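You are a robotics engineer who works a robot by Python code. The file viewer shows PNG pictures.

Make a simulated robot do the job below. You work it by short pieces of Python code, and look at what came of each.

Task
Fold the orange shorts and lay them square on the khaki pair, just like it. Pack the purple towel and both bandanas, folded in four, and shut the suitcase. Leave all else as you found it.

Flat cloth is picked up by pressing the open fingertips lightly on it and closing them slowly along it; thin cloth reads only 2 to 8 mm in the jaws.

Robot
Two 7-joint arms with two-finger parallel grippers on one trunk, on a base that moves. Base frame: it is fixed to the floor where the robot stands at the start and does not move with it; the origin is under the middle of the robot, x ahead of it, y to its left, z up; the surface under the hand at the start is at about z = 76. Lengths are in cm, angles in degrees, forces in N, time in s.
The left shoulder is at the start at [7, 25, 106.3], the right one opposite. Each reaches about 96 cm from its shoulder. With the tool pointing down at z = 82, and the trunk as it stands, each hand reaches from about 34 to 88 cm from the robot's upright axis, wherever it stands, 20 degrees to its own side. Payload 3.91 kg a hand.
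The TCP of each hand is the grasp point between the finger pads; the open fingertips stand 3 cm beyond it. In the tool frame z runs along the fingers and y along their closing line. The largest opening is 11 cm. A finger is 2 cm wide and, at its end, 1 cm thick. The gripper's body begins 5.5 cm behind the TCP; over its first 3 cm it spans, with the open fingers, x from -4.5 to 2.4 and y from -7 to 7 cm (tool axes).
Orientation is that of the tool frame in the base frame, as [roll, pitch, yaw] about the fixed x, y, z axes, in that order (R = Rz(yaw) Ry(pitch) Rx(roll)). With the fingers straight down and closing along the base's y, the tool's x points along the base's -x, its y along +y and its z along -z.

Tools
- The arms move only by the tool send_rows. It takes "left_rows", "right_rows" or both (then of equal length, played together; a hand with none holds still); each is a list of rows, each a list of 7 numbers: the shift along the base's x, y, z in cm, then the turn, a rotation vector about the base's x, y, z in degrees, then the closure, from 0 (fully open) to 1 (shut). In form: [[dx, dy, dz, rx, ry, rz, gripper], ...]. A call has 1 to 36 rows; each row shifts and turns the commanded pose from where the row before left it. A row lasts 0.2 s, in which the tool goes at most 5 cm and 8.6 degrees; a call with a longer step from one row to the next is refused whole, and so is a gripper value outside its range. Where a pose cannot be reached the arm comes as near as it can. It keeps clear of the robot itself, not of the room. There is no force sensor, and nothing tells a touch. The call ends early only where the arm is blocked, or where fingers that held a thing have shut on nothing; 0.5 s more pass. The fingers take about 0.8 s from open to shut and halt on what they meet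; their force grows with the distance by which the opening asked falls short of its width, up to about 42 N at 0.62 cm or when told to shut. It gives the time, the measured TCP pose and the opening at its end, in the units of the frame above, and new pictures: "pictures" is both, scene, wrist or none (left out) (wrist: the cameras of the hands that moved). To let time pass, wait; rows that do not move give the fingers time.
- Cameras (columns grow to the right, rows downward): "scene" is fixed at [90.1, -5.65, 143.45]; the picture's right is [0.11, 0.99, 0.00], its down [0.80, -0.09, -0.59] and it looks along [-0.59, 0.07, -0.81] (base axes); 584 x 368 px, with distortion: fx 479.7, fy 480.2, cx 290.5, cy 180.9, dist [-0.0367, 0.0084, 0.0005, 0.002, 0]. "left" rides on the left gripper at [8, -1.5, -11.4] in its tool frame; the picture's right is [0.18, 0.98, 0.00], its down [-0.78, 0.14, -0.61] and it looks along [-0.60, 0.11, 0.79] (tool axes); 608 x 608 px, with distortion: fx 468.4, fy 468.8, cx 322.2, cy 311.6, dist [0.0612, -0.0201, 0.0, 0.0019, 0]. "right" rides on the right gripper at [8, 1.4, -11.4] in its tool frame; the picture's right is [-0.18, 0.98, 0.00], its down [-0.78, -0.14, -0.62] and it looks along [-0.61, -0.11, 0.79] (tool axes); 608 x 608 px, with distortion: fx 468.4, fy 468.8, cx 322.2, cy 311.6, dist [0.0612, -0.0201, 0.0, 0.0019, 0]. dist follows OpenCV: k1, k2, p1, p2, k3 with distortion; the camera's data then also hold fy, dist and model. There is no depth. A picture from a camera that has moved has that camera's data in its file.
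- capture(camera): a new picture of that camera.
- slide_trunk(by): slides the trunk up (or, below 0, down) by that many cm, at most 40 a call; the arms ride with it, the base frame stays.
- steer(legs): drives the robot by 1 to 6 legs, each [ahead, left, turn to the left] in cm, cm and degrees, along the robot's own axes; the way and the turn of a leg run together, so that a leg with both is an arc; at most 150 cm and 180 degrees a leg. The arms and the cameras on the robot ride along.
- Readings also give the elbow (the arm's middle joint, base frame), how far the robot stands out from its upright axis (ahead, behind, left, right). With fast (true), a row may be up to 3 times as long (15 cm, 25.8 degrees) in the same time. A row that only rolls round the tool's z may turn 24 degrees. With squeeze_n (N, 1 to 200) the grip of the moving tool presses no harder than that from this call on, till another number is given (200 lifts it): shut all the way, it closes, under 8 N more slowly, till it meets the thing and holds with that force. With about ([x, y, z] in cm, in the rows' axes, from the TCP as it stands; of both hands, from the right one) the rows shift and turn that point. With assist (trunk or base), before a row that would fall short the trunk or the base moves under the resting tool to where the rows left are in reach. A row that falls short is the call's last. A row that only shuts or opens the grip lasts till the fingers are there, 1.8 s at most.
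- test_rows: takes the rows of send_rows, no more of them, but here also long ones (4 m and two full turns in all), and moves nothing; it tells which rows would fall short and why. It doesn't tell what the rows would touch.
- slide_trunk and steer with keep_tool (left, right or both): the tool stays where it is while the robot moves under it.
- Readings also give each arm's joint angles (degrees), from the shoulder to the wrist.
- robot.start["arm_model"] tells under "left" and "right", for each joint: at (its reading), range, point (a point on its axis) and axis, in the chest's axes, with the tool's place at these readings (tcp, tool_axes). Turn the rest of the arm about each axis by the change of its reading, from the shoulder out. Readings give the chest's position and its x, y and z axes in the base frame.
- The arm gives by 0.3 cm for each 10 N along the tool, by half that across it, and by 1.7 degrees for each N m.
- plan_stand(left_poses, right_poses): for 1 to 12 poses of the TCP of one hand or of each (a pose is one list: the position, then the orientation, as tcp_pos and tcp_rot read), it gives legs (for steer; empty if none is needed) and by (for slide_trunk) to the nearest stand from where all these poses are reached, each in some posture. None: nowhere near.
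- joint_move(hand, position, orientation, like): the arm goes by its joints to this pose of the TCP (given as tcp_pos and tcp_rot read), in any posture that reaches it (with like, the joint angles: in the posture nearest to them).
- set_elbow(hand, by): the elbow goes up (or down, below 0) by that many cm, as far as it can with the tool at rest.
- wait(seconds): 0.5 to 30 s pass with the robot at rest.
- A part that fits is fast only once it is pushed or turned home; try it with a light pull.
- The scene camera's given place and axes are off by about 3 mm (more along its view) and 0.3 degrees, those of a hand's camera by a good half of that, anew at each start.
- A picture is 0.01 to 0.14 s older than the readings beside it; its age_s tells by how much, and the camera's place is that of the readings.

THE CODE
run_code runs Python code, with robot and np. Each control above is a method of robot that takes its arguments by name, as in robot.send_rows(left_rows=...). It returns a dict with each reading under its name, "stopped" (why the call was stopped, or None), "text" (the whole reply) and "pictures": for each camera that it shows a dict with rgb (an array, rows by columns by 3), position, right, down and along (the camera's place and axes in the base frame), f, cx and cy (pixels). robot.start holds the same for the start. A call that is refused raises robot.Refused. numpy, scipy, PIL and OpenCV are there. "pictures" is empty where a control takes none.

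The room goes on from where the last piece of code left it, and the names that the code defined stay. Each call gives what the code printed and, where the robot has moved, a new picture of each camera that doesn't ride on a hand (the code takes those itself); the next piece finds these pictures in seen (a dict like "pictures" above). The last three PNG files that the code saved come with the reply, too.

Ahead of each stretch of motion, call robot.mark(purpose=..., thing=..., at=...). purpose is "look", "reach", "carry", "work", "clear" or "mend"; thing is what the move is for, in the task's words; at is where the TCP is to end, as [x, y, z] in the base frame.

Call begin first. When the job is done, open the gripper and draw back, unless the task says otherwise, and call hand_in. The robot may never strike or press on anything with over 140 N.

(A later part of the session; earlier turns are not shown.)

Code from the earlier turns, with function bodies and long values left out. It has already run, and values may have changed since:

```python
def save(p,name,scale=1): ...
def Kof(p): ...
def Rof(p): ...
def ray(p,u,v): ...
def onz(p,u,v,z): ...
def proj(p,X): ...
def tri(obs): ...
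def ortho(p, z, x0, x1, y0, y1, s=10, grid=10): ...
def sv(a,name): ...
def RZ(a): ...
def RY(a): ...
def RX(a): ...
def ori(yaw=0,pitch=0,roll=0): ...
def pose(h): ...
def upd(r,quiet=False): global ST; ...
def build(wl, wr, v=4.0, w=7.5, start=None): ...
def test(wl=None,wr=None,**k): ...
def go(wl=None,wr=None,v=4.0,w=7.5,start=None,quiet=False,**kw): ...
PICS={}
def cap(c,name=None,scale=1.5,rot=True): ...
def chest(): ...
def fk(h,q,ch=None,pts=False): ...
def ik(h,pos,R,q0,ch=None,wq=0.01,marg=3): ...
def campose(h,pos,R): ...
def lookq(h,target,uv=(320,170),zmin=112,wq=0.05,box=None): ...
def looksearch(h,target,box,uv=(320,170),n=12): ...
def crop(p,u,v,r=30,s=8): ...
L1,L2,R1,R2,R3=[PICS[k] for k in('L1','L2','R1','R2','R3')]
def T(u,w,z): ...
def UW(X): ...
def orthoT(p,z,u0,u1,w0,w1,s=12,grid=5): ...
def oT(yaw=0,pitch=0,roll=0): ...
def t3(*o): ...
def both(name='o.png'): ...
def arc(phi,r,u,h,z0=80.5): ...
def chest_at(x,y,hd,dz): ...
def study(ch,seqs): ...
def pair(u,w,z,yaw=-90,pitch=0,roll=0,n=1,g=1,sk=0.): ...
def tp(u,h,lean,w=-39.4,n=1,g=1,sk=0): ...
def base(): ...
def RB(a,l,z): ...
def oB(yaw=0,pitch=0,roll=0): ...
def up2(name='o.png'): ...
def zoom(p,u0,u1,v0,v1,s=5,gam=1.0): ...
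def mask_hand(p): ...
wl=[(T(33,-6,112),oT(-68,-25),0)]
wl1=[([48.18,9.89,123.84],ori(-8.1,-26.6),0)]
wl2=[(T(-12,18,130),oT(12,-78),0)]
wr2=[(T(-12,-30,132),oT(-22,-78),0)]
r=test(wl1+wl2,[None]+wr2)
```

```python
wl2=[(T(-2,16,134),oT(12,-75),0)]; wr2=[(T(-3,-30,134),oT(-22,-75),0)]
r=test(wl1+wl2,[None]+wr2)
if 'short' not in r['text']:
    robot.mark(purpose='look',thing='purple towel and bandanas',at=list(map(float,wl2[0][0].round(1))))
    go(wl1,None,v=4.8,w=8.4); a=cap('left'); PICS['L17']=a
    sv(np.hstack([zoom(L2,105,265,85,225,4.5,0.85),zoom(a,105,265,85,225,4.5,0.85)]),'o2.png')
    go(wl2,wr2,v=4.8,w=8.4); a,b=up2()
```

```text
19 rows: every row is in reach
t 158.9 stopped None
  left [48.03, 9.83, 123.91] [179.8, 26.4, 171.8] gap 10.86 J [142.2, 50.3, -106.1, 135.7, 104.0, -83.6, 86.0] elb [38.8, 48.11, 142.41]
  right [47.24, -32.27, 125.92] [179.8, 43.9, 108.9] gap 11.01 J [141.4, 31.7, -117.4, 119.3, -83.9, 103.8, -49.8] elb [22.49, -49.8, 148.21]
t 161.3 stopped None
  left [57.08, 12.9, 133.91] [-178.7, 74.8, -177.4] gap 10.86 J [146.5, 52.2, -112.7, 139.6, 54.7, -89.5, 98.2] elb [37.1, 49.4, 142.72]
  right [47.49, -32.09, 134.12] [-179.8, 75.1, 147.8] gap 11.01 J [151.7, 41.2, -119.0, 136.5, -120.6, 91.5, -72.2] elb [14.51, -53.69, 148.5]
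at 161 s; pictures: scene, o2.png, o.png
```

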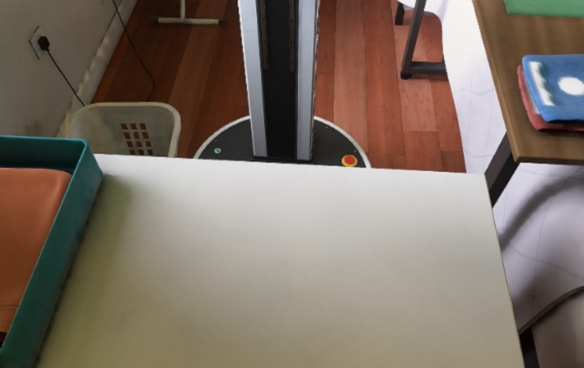

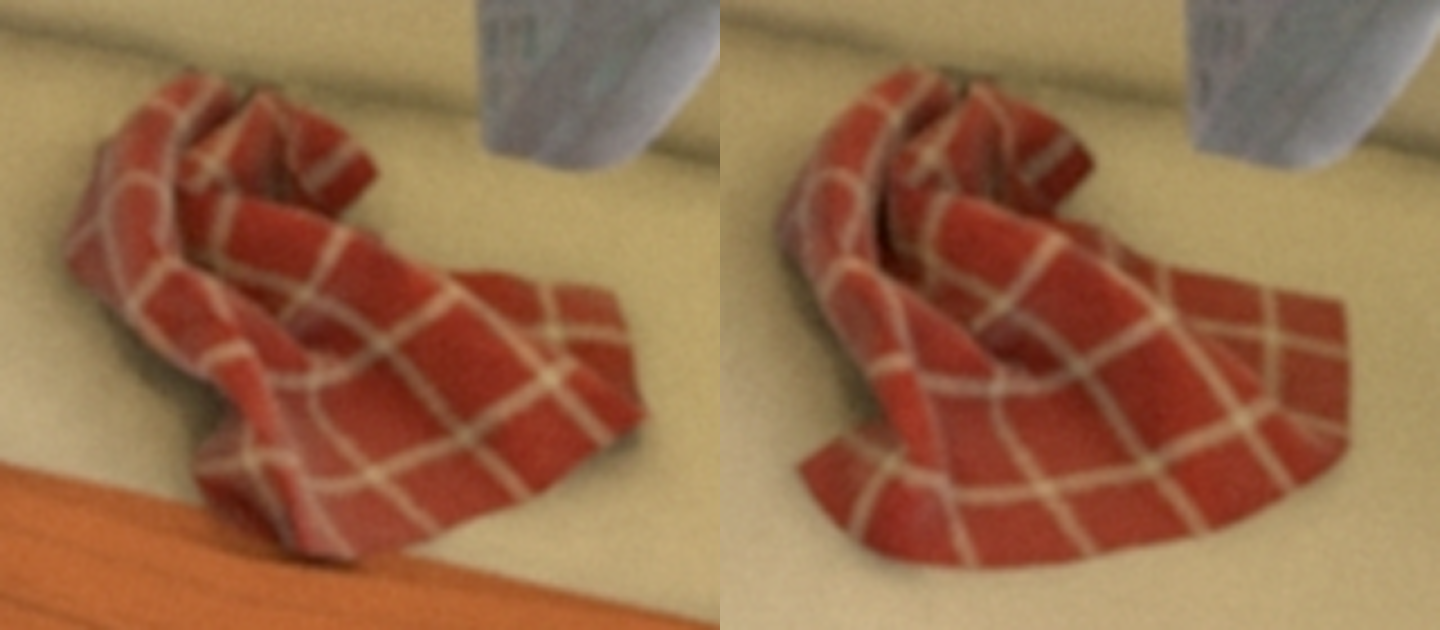

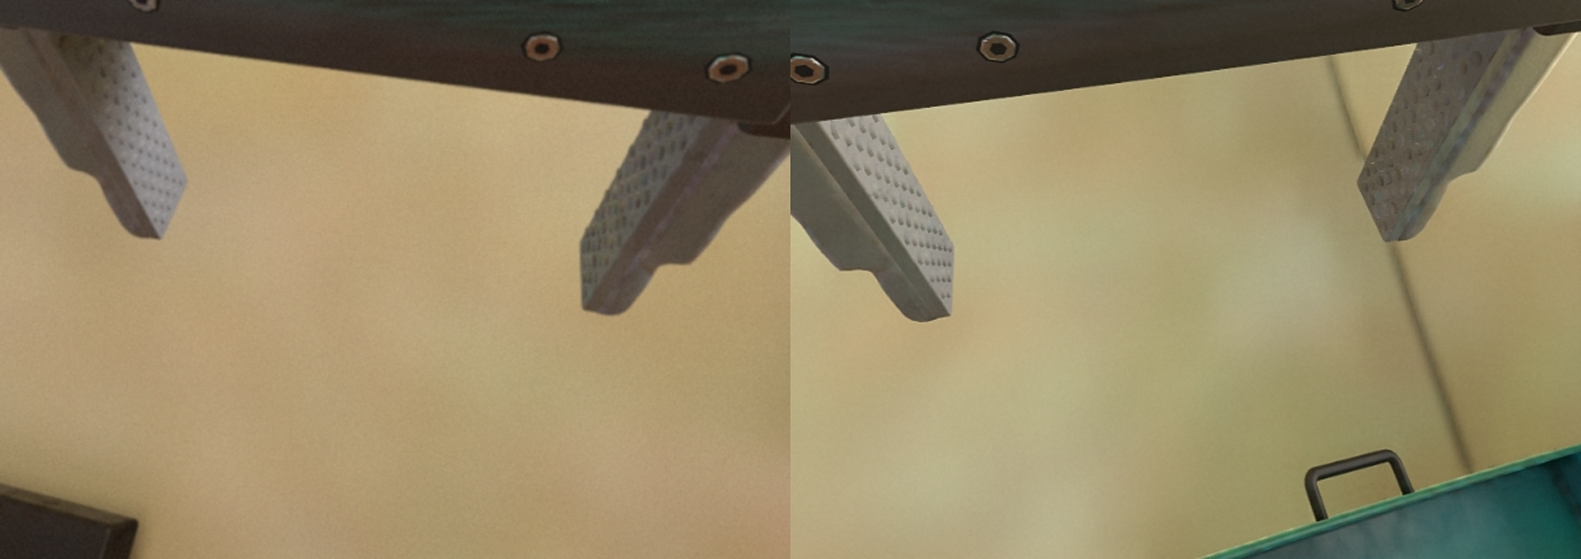

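```python
robot.mark(purpose='look',thing='purple towel and bandanas',at=list(map(float,T(-127,48,118).round(1))))
r=upd(robot.steer(legs=[[0,0,180],[35,-2,0]])); print(r['robot x, y, heading'],UW(base()[0]))
wl=[(RB(55,14,134),oB(-22,-64),0)]; wr=[(RB(40,-48,116),oB(-82,-12),0)]
r=test(wl,wr)
if 'short' not in r['text']:
    go(wl,wr,v=4.8,w=8.4); a,b=up2(); PICS['L18']=a; PICS['R18']=b
    sv(zoom(b,60,560,0,380,3,1.4),'o2.png'); sv(zoom(a,60,560,60,380,3,0.8),'o3.png')
```

```text
t 171.6 stopped None
  left [-84.89, -2.55, 133.85] [-178.8, 74.7, 2.4] gap 10.86 J [146.4, 52.2, -112.8, 139.5, 54.7, -89.5, 98.2] elb [-64.89, -39.09, 142.7]
  right [-75.13, 42.37, 134.05] [-179.6, 75.0, -32.3] gap 11.01 J [151.7, 41.2, -119.0, 136.4, -120.6, 91.5, -72.2] elb [-42.01, 63.81, 148.5]
[-31.18, 10.14, 167.1] [-88.15  -2.77   0.  ]
12 rows: every row is in reach
t 175.0 stopped None
  left [-87.87, 8.81, 133.99] [-179.7, 64.1, -34.6] gap 10.86 J [138.8, 50.6, -108.0, 126.3, 69.0, -53.5, 69.2] elb [-67.8, -37.7, 141.29]
  right [-59.42, 65.93, 116.09] [-180.0, 11.9, -94.6] gap 11.01 J [145.2, 86.4, -123.8, 123.9, -86.4, 111.4, -63.3] elb [-26.6, 75.49, 124.28]
at 175 s; pictures: scene, o.png, o2.png, o3.png
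```

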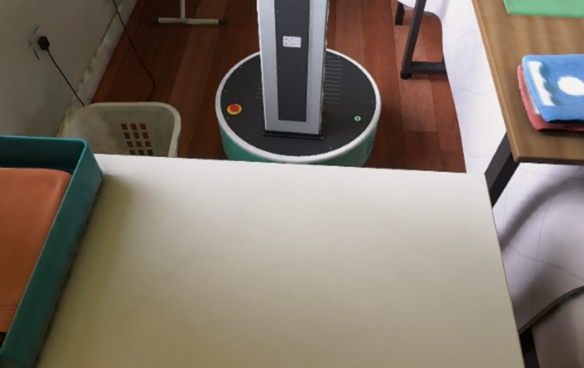

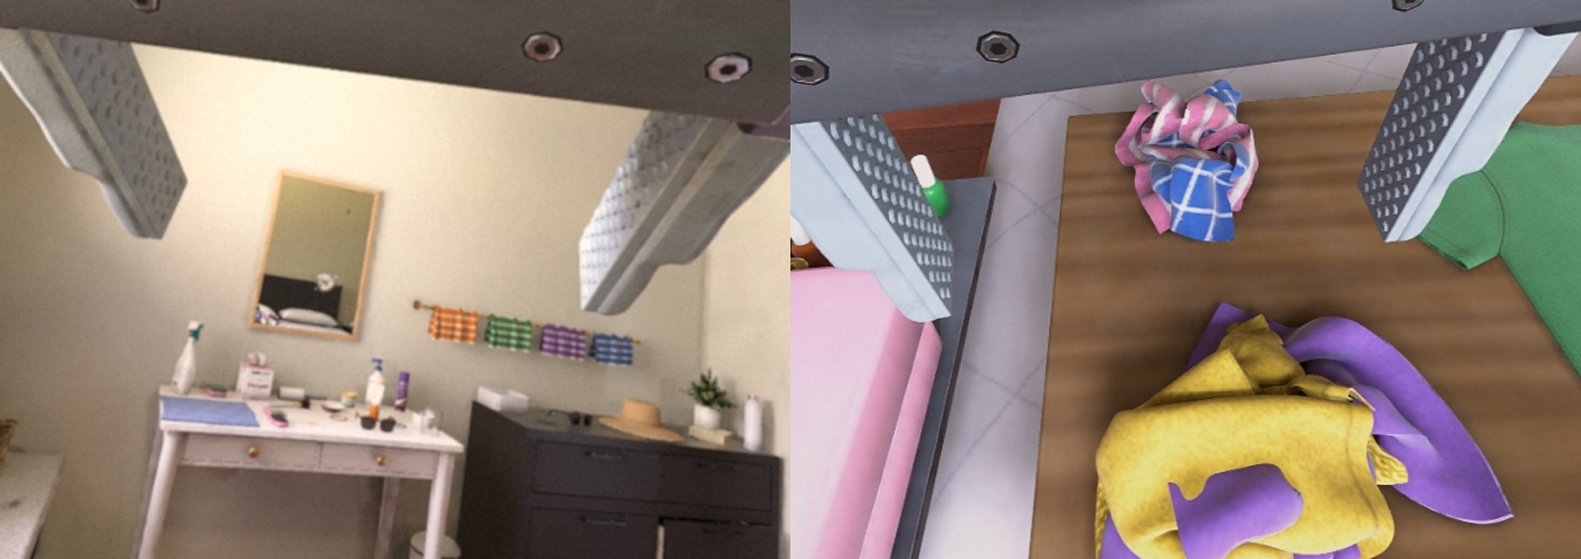

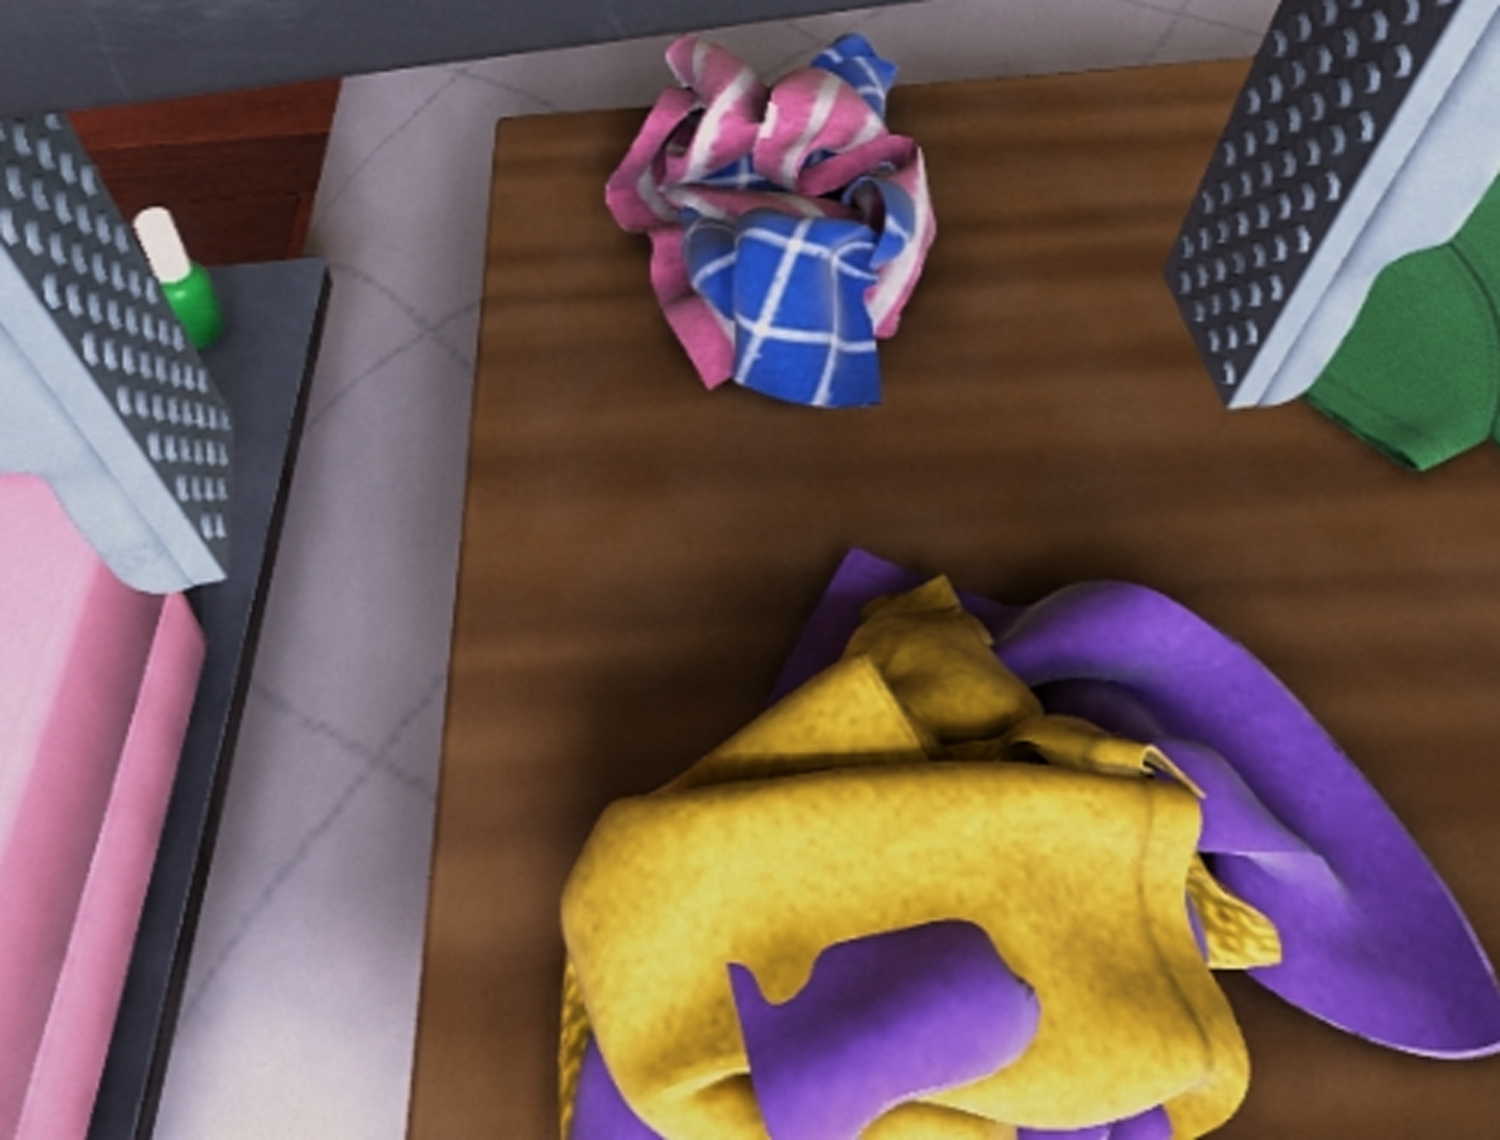

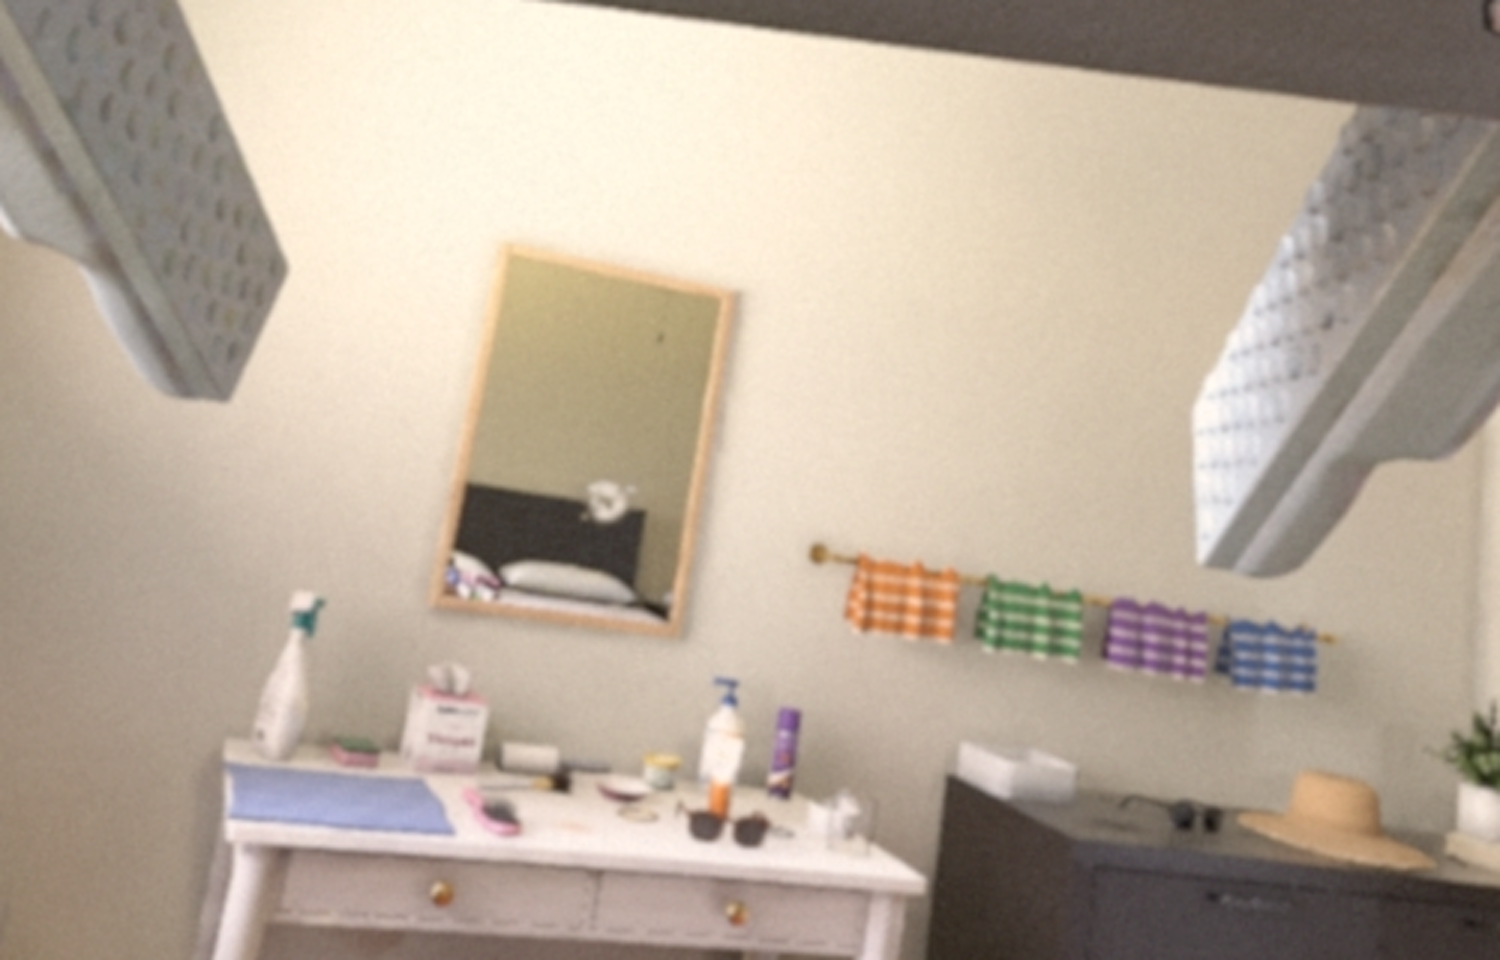

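```python
wl=[(RB(50,18,130),oB(5,-35),0)]; wr=[(RB(48,-20,130),oB(-25,-55),0)]
r=test(wl,wr)
if 'short' not in r['text']:
    robot.mark(purpose='look',thing='purple towel and bandanas',at=list(map(float,T(-300,25,130).round(1))))
    go(wl,wr,v=4.8,w=8.4)
    r=upd(robot.steer(legs=[[90,0,0],[85,0,0]])); print(r['robot x, y, heading'],UW(base()[0]))
    a,b=up2(); PICS['L19']=a; PICS['R19']=b
    sv(zoom(b,0,608,40,400,2.5,0.8),'o2.png')
```

```text
10 rows: every row is in reach
t 177.5 stopped None
  left [-83.96, 3.73, 130.03] [-179.8, 34.9, -7.9] gap 10.86 J [144.9, 43.9, -110.6, 122.1, 98.1, -79.7, 78.9] elb [-66.8, -34.5, 145.69]
  right [-73.43, 40.34, 130.01] [179.5, 55.1, -38.6] gap 11.01 J [144.3, 40.0, -109.2, 132.2, -100.2, 96.1, -71.3] elb [-45.5, 63.81, 146.88]
t 187.4 stopped None
  left [-255.59, 45.76, 129.96] [-179.8, 34.9, -9.8] gap 10.86 J [145.0, 44.0, -110.5, 122.2, 98.1, -79.7, 78.9] elb [-239.49, 6.92, 145.69]
  right [-243.87, 82.0, 129.96] [179.5, 55.1, -40.5] gap 11.01 J [144.4, 40.0, -109.2, 132.3, -100.1, 96.2, -71.2] elb [-214.99, 104.6, 147.0]
[-202.3, 50.67, 165.3] [-263.79    5.9     0.  ]
at 187 s; pictures: scene, o.png, o2.png
```

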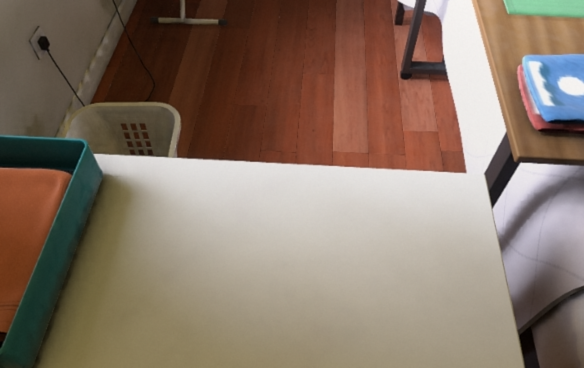

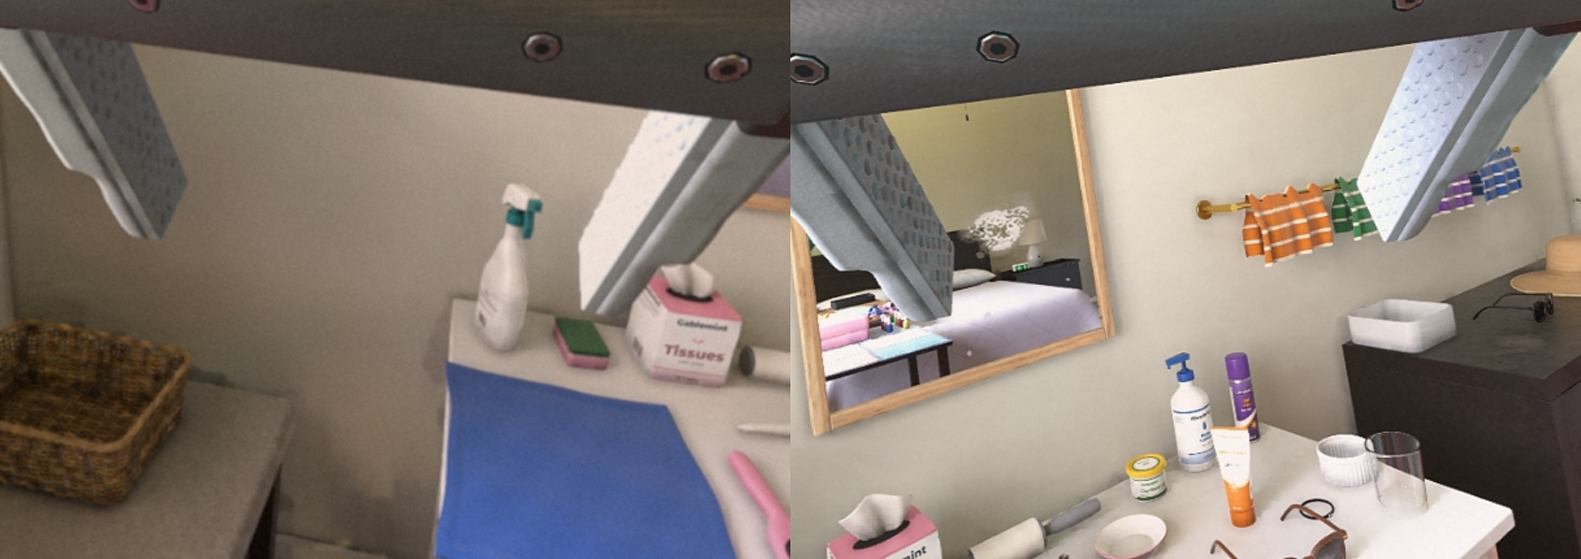

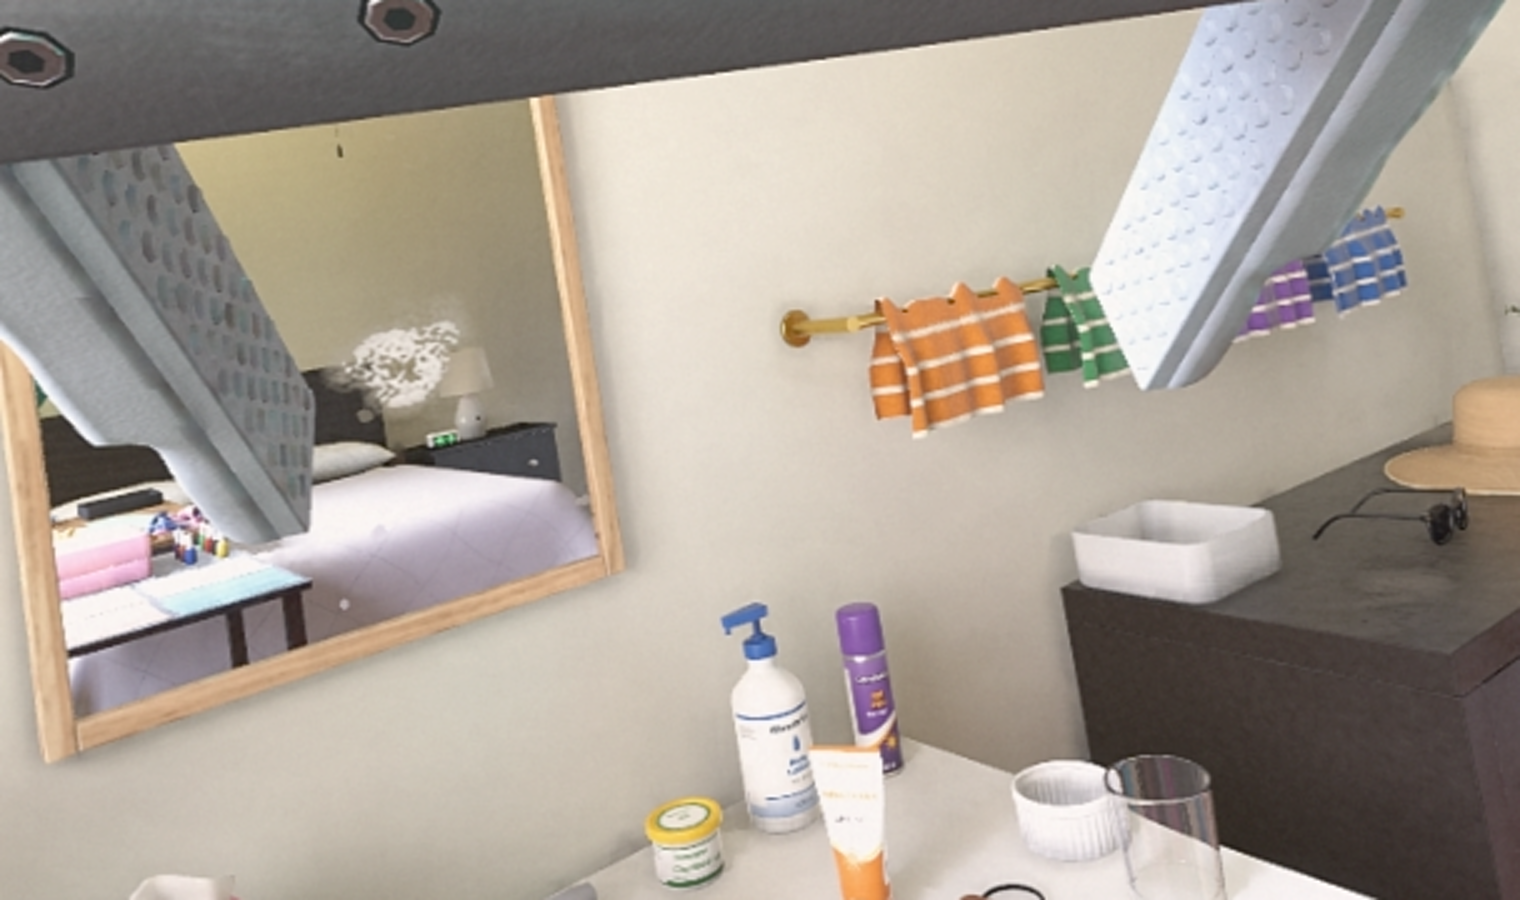

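```python
sv(orthoT(PICS['R13'],0,-480,-100,60,560,2.2,50),'o.png')
R13=PICS['R13']
def f13(x,y): return 608-(x-790)/1.3,430-y/1.3
for nm,(x,y) in dict(dresserL=(903,497),dresserR=(1097,316),jamb=(1138,314),doorhinge=(1277,322),doorend=(1454,346),hallwall=(1215,238),tableleg=(1170,243),bed=(1527,372)).items(): print(nm,UW(onz(R13,*f13(x,y),0)).round())
```

```text
dresserL [-355.  143.    0.]
dresserR [-355.  279.    0.]
jamb [-333.  283.    0.]
doorhinge [-259.  281.    0.]
doorend [-184.  268.    0.]
hallwall [-329.  411.    0.]
tableleg [-360.  400.    0.]
bed [-162.  251.    0.]
at 187 s; pictures: o.png
```

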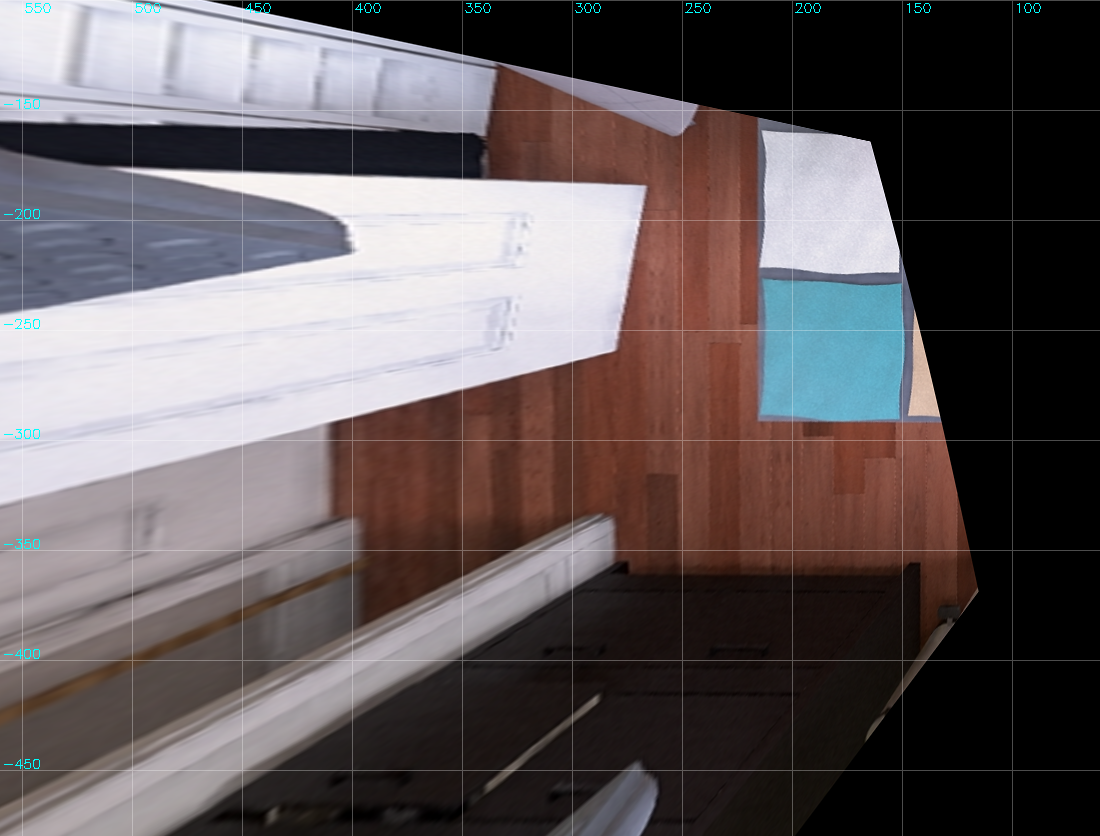

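```python
L18,R18,R19=PICS['L18'],PICS['R18'],PICS['R19']
def z2(u1,v1,s,x,y): return u1-0.5-x/s,v1-0.5-y/s
o1=(L18,*z2(560,380,3,818,553)); o2=(R19,*z2(608,400,2.5,795,328)); X,e=tri([o1,o2]); print('mount',UW(X),e)
o1=(L18,*z2(560,380,3,1335,639)); o2=(R19,*z2(608,400,2.5,1402,213)); X,e=tri([o1,o2]); print('end',UW(X),e)
o1=(L18,*z2(560,380,3,952,641)); o2=(R19,*z2(608,400,2.5,1043,394)); X,e=tri([o1,o2]); print('orange low right',UW(X),e)
o1=(L18,*z2(560,380,3,1205,680)); o2=(R19,*z2(608,400,2.5,1313,320)); X,e=tri([o1,o2]); print('purple low right',UW(X),e)
sv(np.hstack([zoom(R18,60,200,0,140,5),zoom(PICS['R12'],200,340,100,240,5)]),'o.png')
sv(np.hstack([zoom(R18,240,370,240,380,5.5),zoom(PICS['L10'],150,300,70,210,5.5,1.3)]),'o2.png')
```

```text
mount [-398.64  102.09  123.42] [0.77, 0.77]
end [-390.38  223.97  123.47] [0.78, 0.78]
orange low right [-389.06  129.15  111.16] [0.71, 0.71]
purple low right [-389.49  190.12  110.88] [0.75, 0.75]
at 187 s; pictures: o.png, o2.png
```

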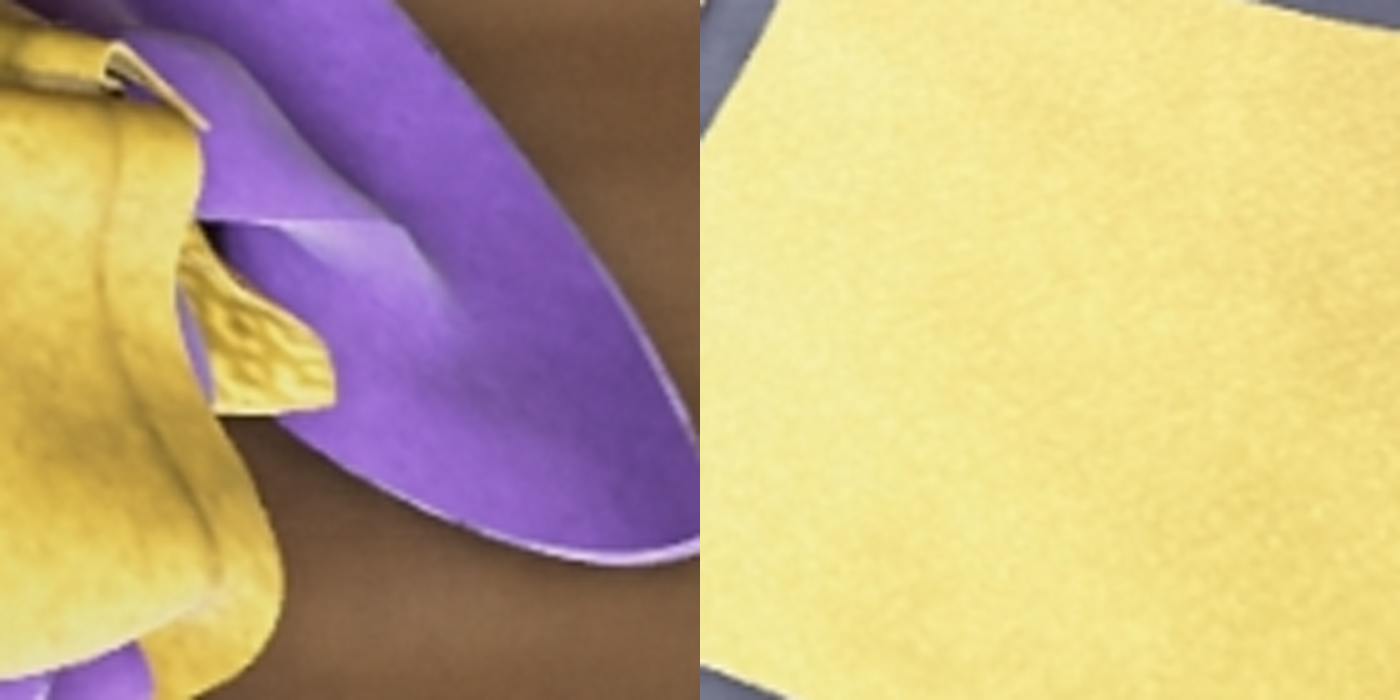

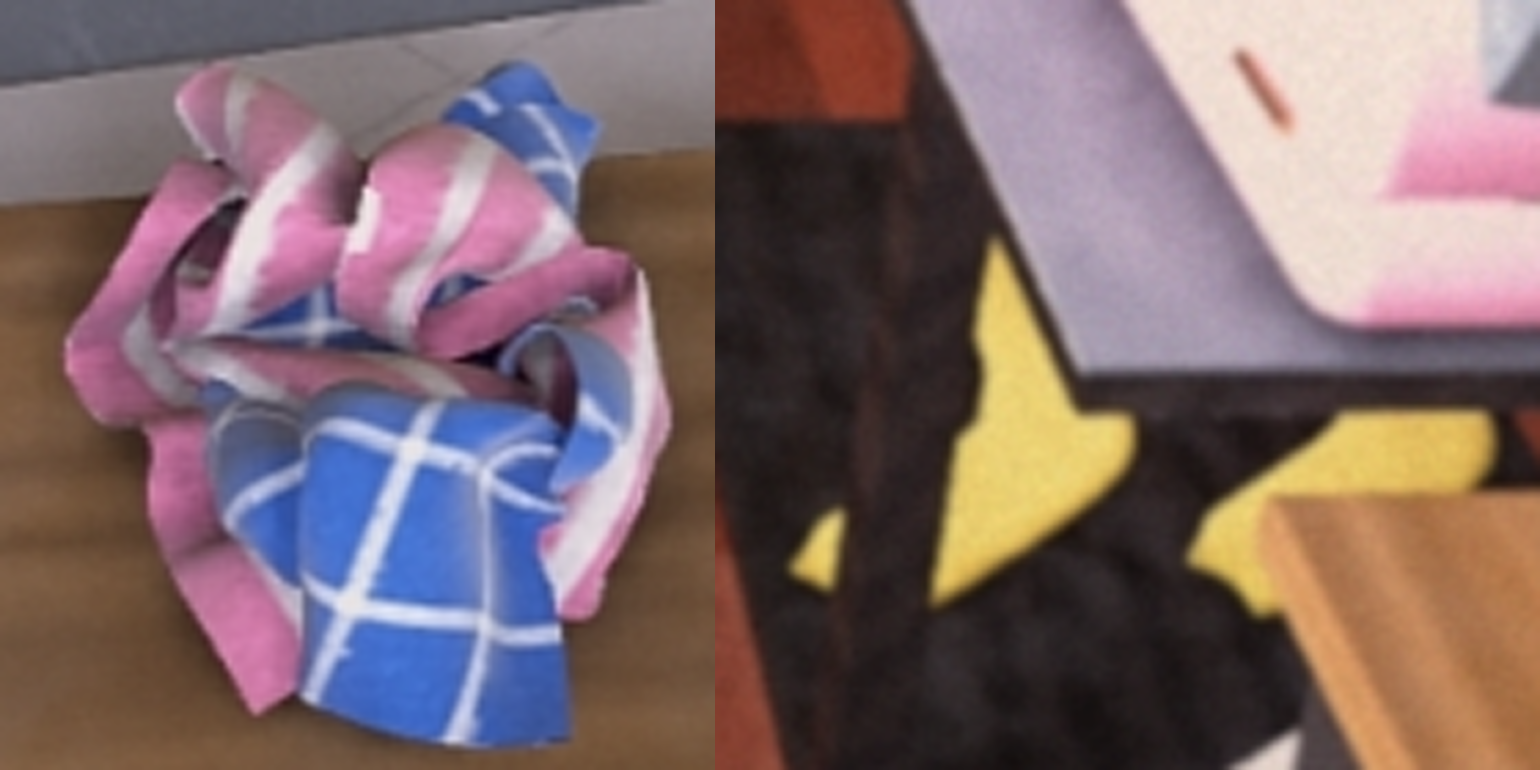

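```python
def leg_to(u,w,hd=None):
    b,h=base(); d=RZ(-h).apply(T(u,w,0)-b); return [float(d[0]),float(d[1]),0.0]
robot.mark(purpose='reach',thing='purple towel',at=list(map(float,T(-110,55,110).round(1))))
r=upd(robot.steer(legs=[[0,0,79.5-base()[1]]]),True); print(r['robot x, y, heading'],UW(base()[0]),r['stopped'])
r=upd(robot.steer(legs=[leg_to(-122,0)])); print(r['robot x, y, heading'],UW(base()[0]))
```

```text
[-202.19, 50.72, 79.5] [-263.69    5.97    0.  ] None
t 198.8 stopped None
  left [-69.41, 73.88, 130.02] [-179.8, 35.0, -91.9] gap 10.86 J [144.9, 43.9, -110.6, 122.1, 98.0, -79.7, 78.8] elb [-105.59, 52.79, 145.69]
  right [-31.96, 67.22, 130.04] [179.5, 55.1, -122.7] gap 11.01 J [144.3, 40.0, -109.2, 132.2, -100.2, 96.1, -71.2] elb [-5.5, 41.91, 146.9]
[-57.65, 22.18, 83.2] [-116.37    4.24    0.  ]
at 199 s; pictures: scene
```

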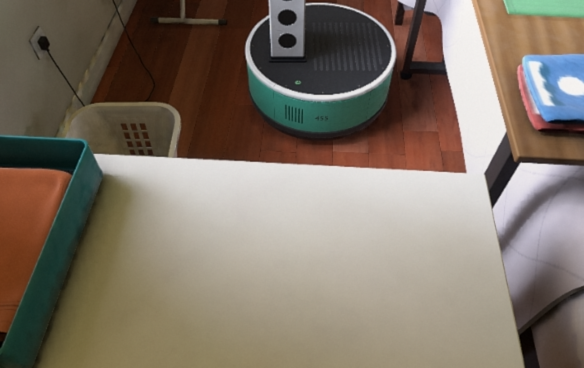

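```python
wl=[(T(-134,46,110),oT(78,0),0)]; wr=[(T(-106,46,108),oT(102,0),0.1)]
r=test(wl,wr)
if 'short' not in r['text']:
    go(wl,wr,v=4.5,w=8.3); a,b=up2(); PICS['L20']=a; PICS['R20']=b
    sv(zoom(a,60,560,0,380,2.8,1.2),'o2.png'); sv(zoom(b,60,560,0,380,2.8,1.2),'o3.png')
```

```text
9 rows: every row is in reach
t 201.4 stopped None
  left [-67.3, 66.41, 110.01] [179.9, 0.0, -112.5] gap 10.86 J [125.0, 40.6, -115.4, 127.5, 110.2, -73.9, 62.7] elb [-102.78, 60.99, 138.82]
  right [-39.77, 61.32, 108.05] [180.0, -0.1, -88.6] gap 9.84 J [117.3, 38.9, -109.0, 129.7, -74.3, 76.0, -102.9] elb [-4.91, 51.8, 135.62]
at 201 s; pictures: scene, o.png, o2.png, o3.png
```

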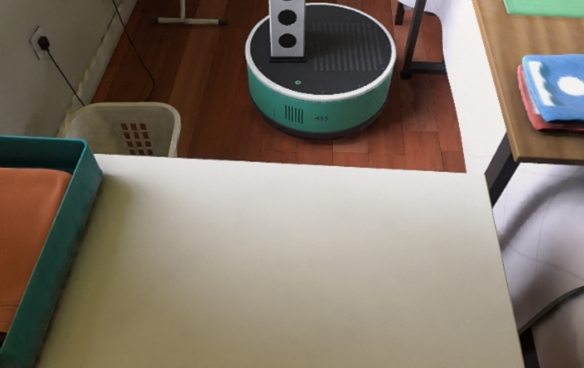

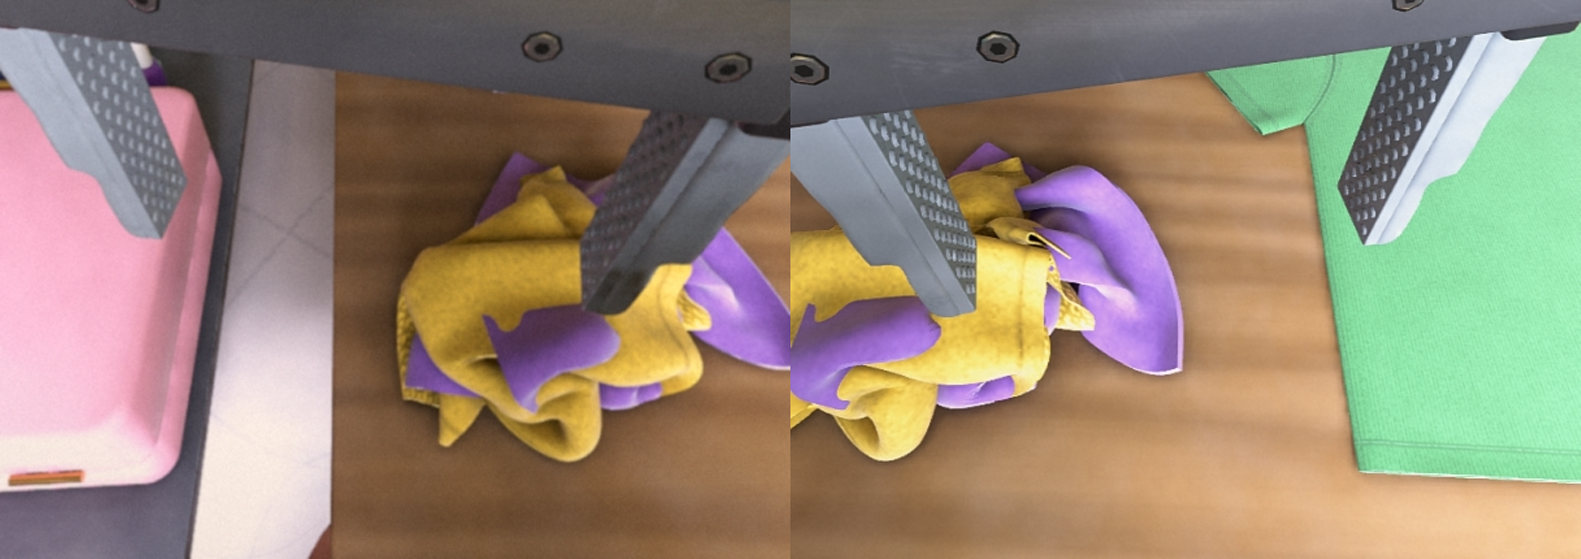

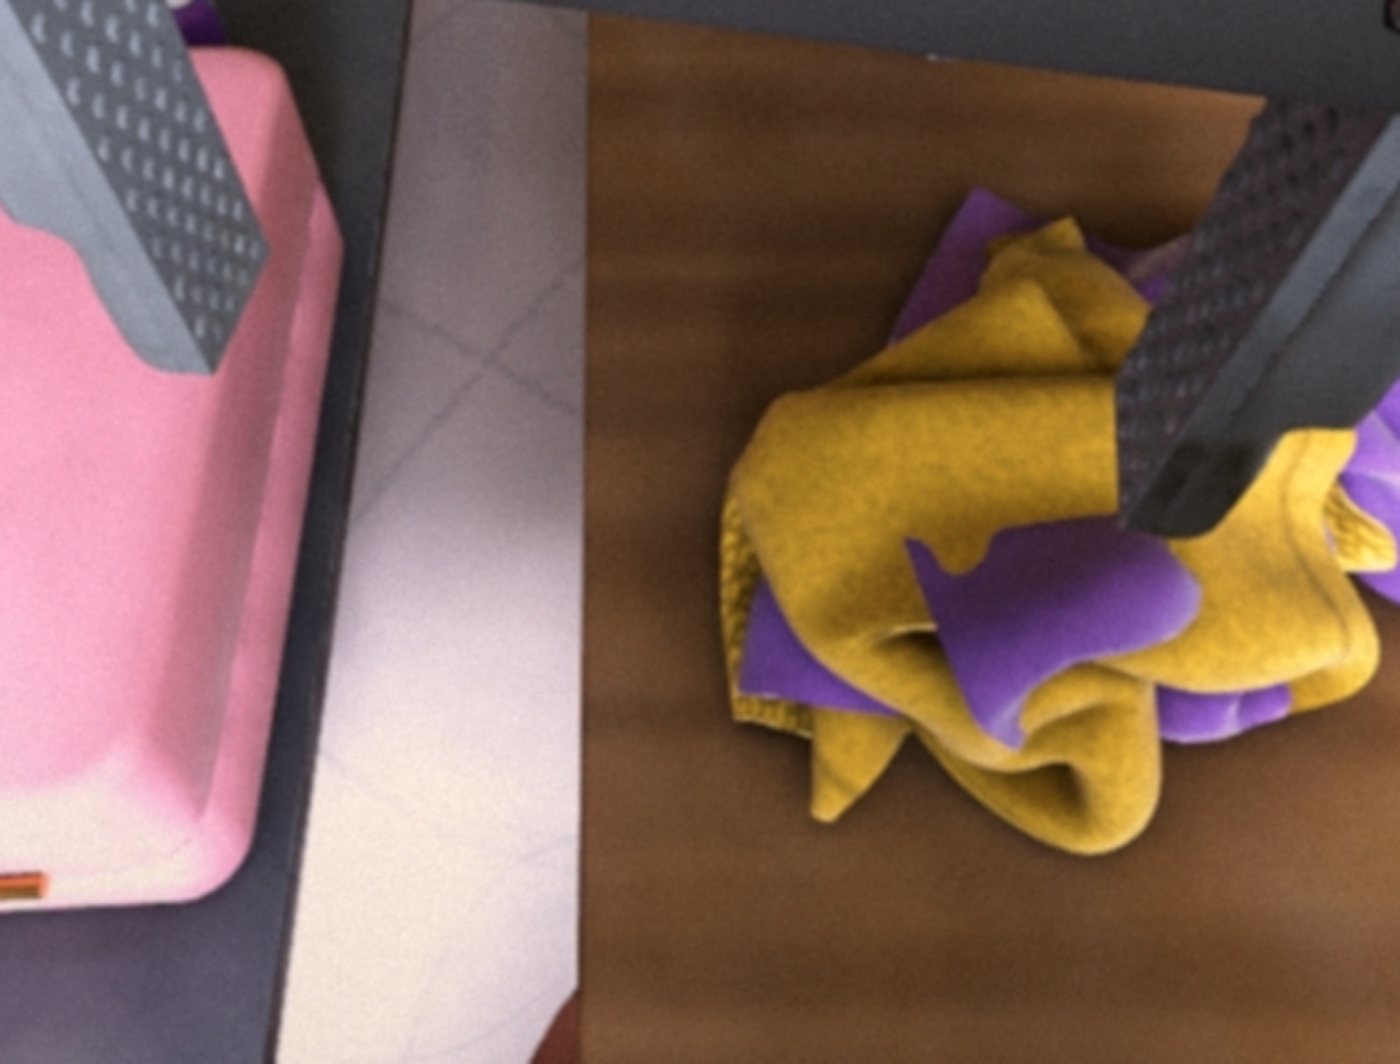

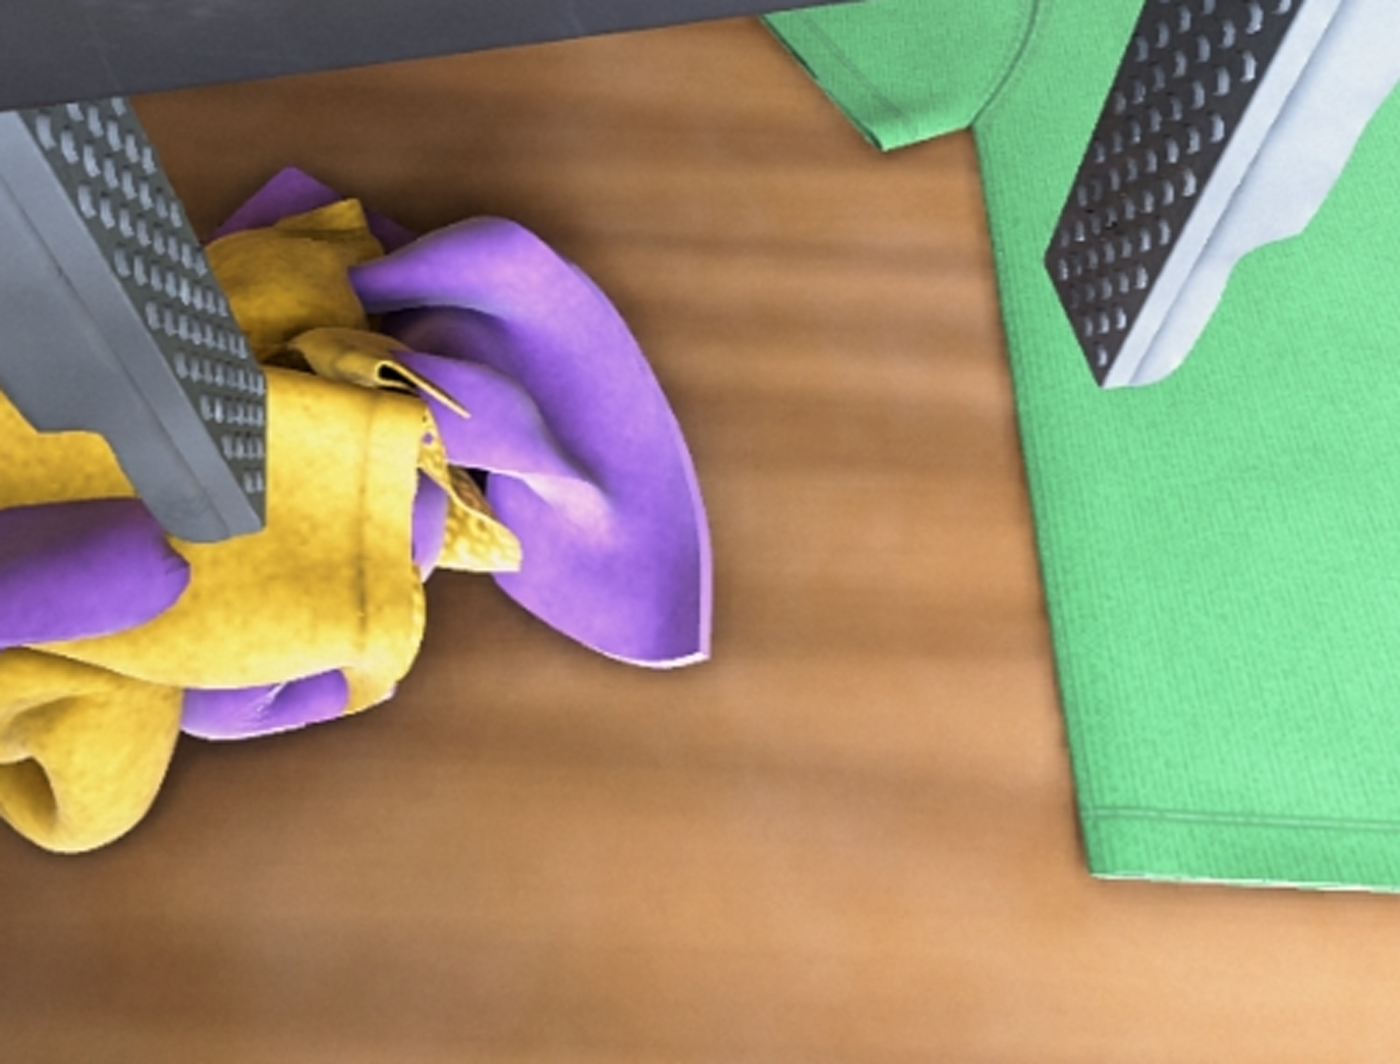

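```python
L20,R20=PICS['L20'],PICS['R20']
def Z(p,x,y,s=2.8,u1=560,v1=380): return (p,*z2(u1,v1,s,x,y))
def U2(p,x,y,right=False): return (p,607.5-(x-(790 if right else 0))/1.3,429.5-y/1.3)
def tt(*o): X,e=tri(list(o)); return UW(X),e
print('corner',tt(Z(R20,708,655),U2(R18,1511,517,True),Z(PICS['R11'],549,376,2.3,608,400)))
print('far corner',tt(Z(R20,291,168),Z(L20,978,189),Z(R18,855,549,3)))
print('yellow cuff',tt(Z(R20,520,568),Z(L20,1393,568),Z(R18,1280,962,3)))
print('yellow far tip',tt(Z(R20,357,199),Z(L20,1070,218),Z(R18,946,575,3)))
print('purple poke',tt(U2(R20,808,305,True),Z(L20,906,538),Z(R18,728,963,3)))
print('yellow near loop',tt(Z(R20,68,853),Z(L20,1092,855)))
print('shirt hem',tt(Z(R20,1090,876),Z(PICS['R11'],606,562,2.3,608,400)),'sleeve',tt(Z(R20,884,150),Z(R18,1420,470,3)))
print('blue corner',tt(Z(R18,881,405,3),Z(PICS['R11'],707,101,2.3,608,400)))
sv(np.hstack([orthoT(L20,83,-145,-95,38,80,14),orthoT(R20,83,-145,-95,38,80,14)]),'o.png')
```

```text
corner (array([-104.83,   50.49,   81.64]), [0.0, 0.07, 0.07])
far corner (array([-120.68,   68.98,   80.52]), [0.23, 0.48, 0.42])
yellow cuff (array([-110.46,   53.43,   80.71]), [0.19, 0.43, 0.38])
yellow far tip (array([-117.68,   66.96,   81.3 ]), [0.21, 0.46, 0.45])
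purple poke (array([-126.61,   52.76,   85.41]), [0.23, 0.4, 0.31])
yellow near loop (array([-121.9 ,   45.71,   80.15]), [0.24, 0.24])
shirt hem (array([-94.59,  45.71,  80.26]), [0.17, 0.17]) sleeve (array([-98.31,  69.79,  81.19]), [0.09, 0.09])
blue corner (array([-118.06,   76.19,   80.29]), [0.13, 0.13])
at 201 s; pictures: o.png
```

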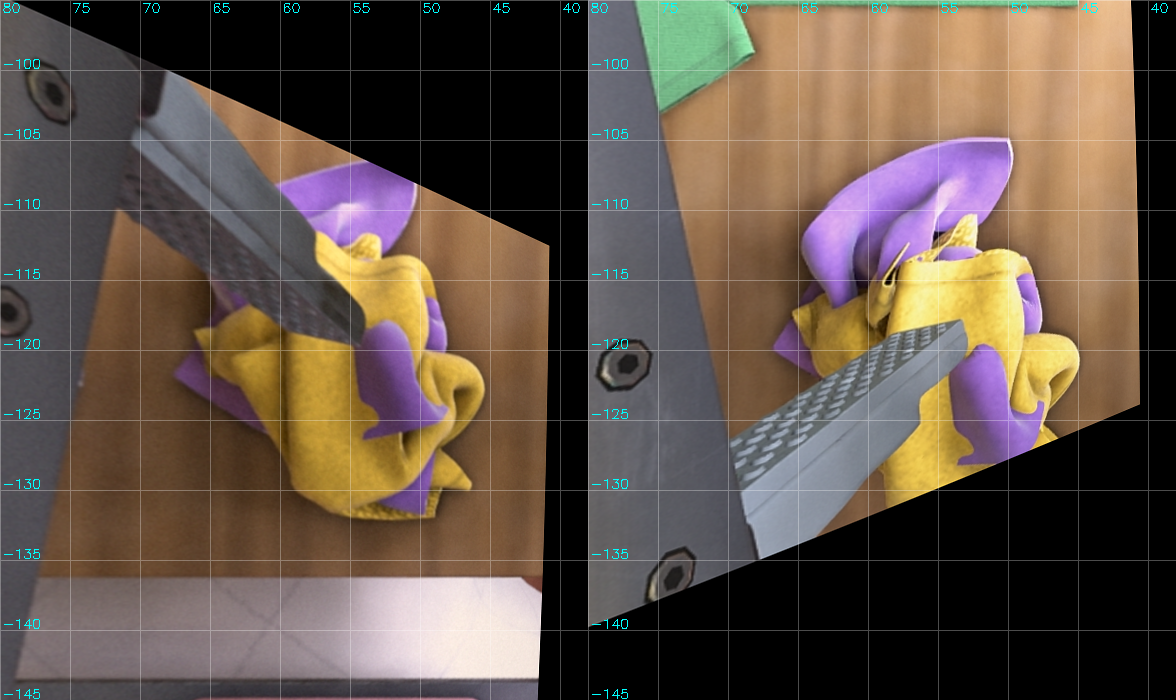

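```python
robot.mark(purpose='reach',thing='purple towel',at=list(map(float,T(-105.6,52.2,83.1).round(1))))
wl=[(T(-131,50,102),oT(85,0),0.3)]; wr=[(T(-105.6,52.2,88),oT(92,0),0.6),(T(-105.6,52.2,83.1),None,0.6,3)]
go(wl,wr,v=4); print(UW(pose('right')[0])); a,b=up2()
```

```text
t 203.6 stopped None
  left [-63.75, 69.76, 102.06] [-179.9, -0.2, -105.3] gap 7.74 J [115.9, 32.8, -120.0, 121.0, 101.9, -66.4, 71.7] elb [-97.7, 65.61, 135.6]
  right [-38.31, 67.39, 83.22] [179.9, 0.4, -98.4] gap 4.35 J [92.4, 32.0, -124.2, 113.4, -103.1, 59.0, -93.9] elb [-8.0, 57.99, 121.71]
[-105.59   52.22   83.22]
at 204 s; pictures: scene, o.png
```

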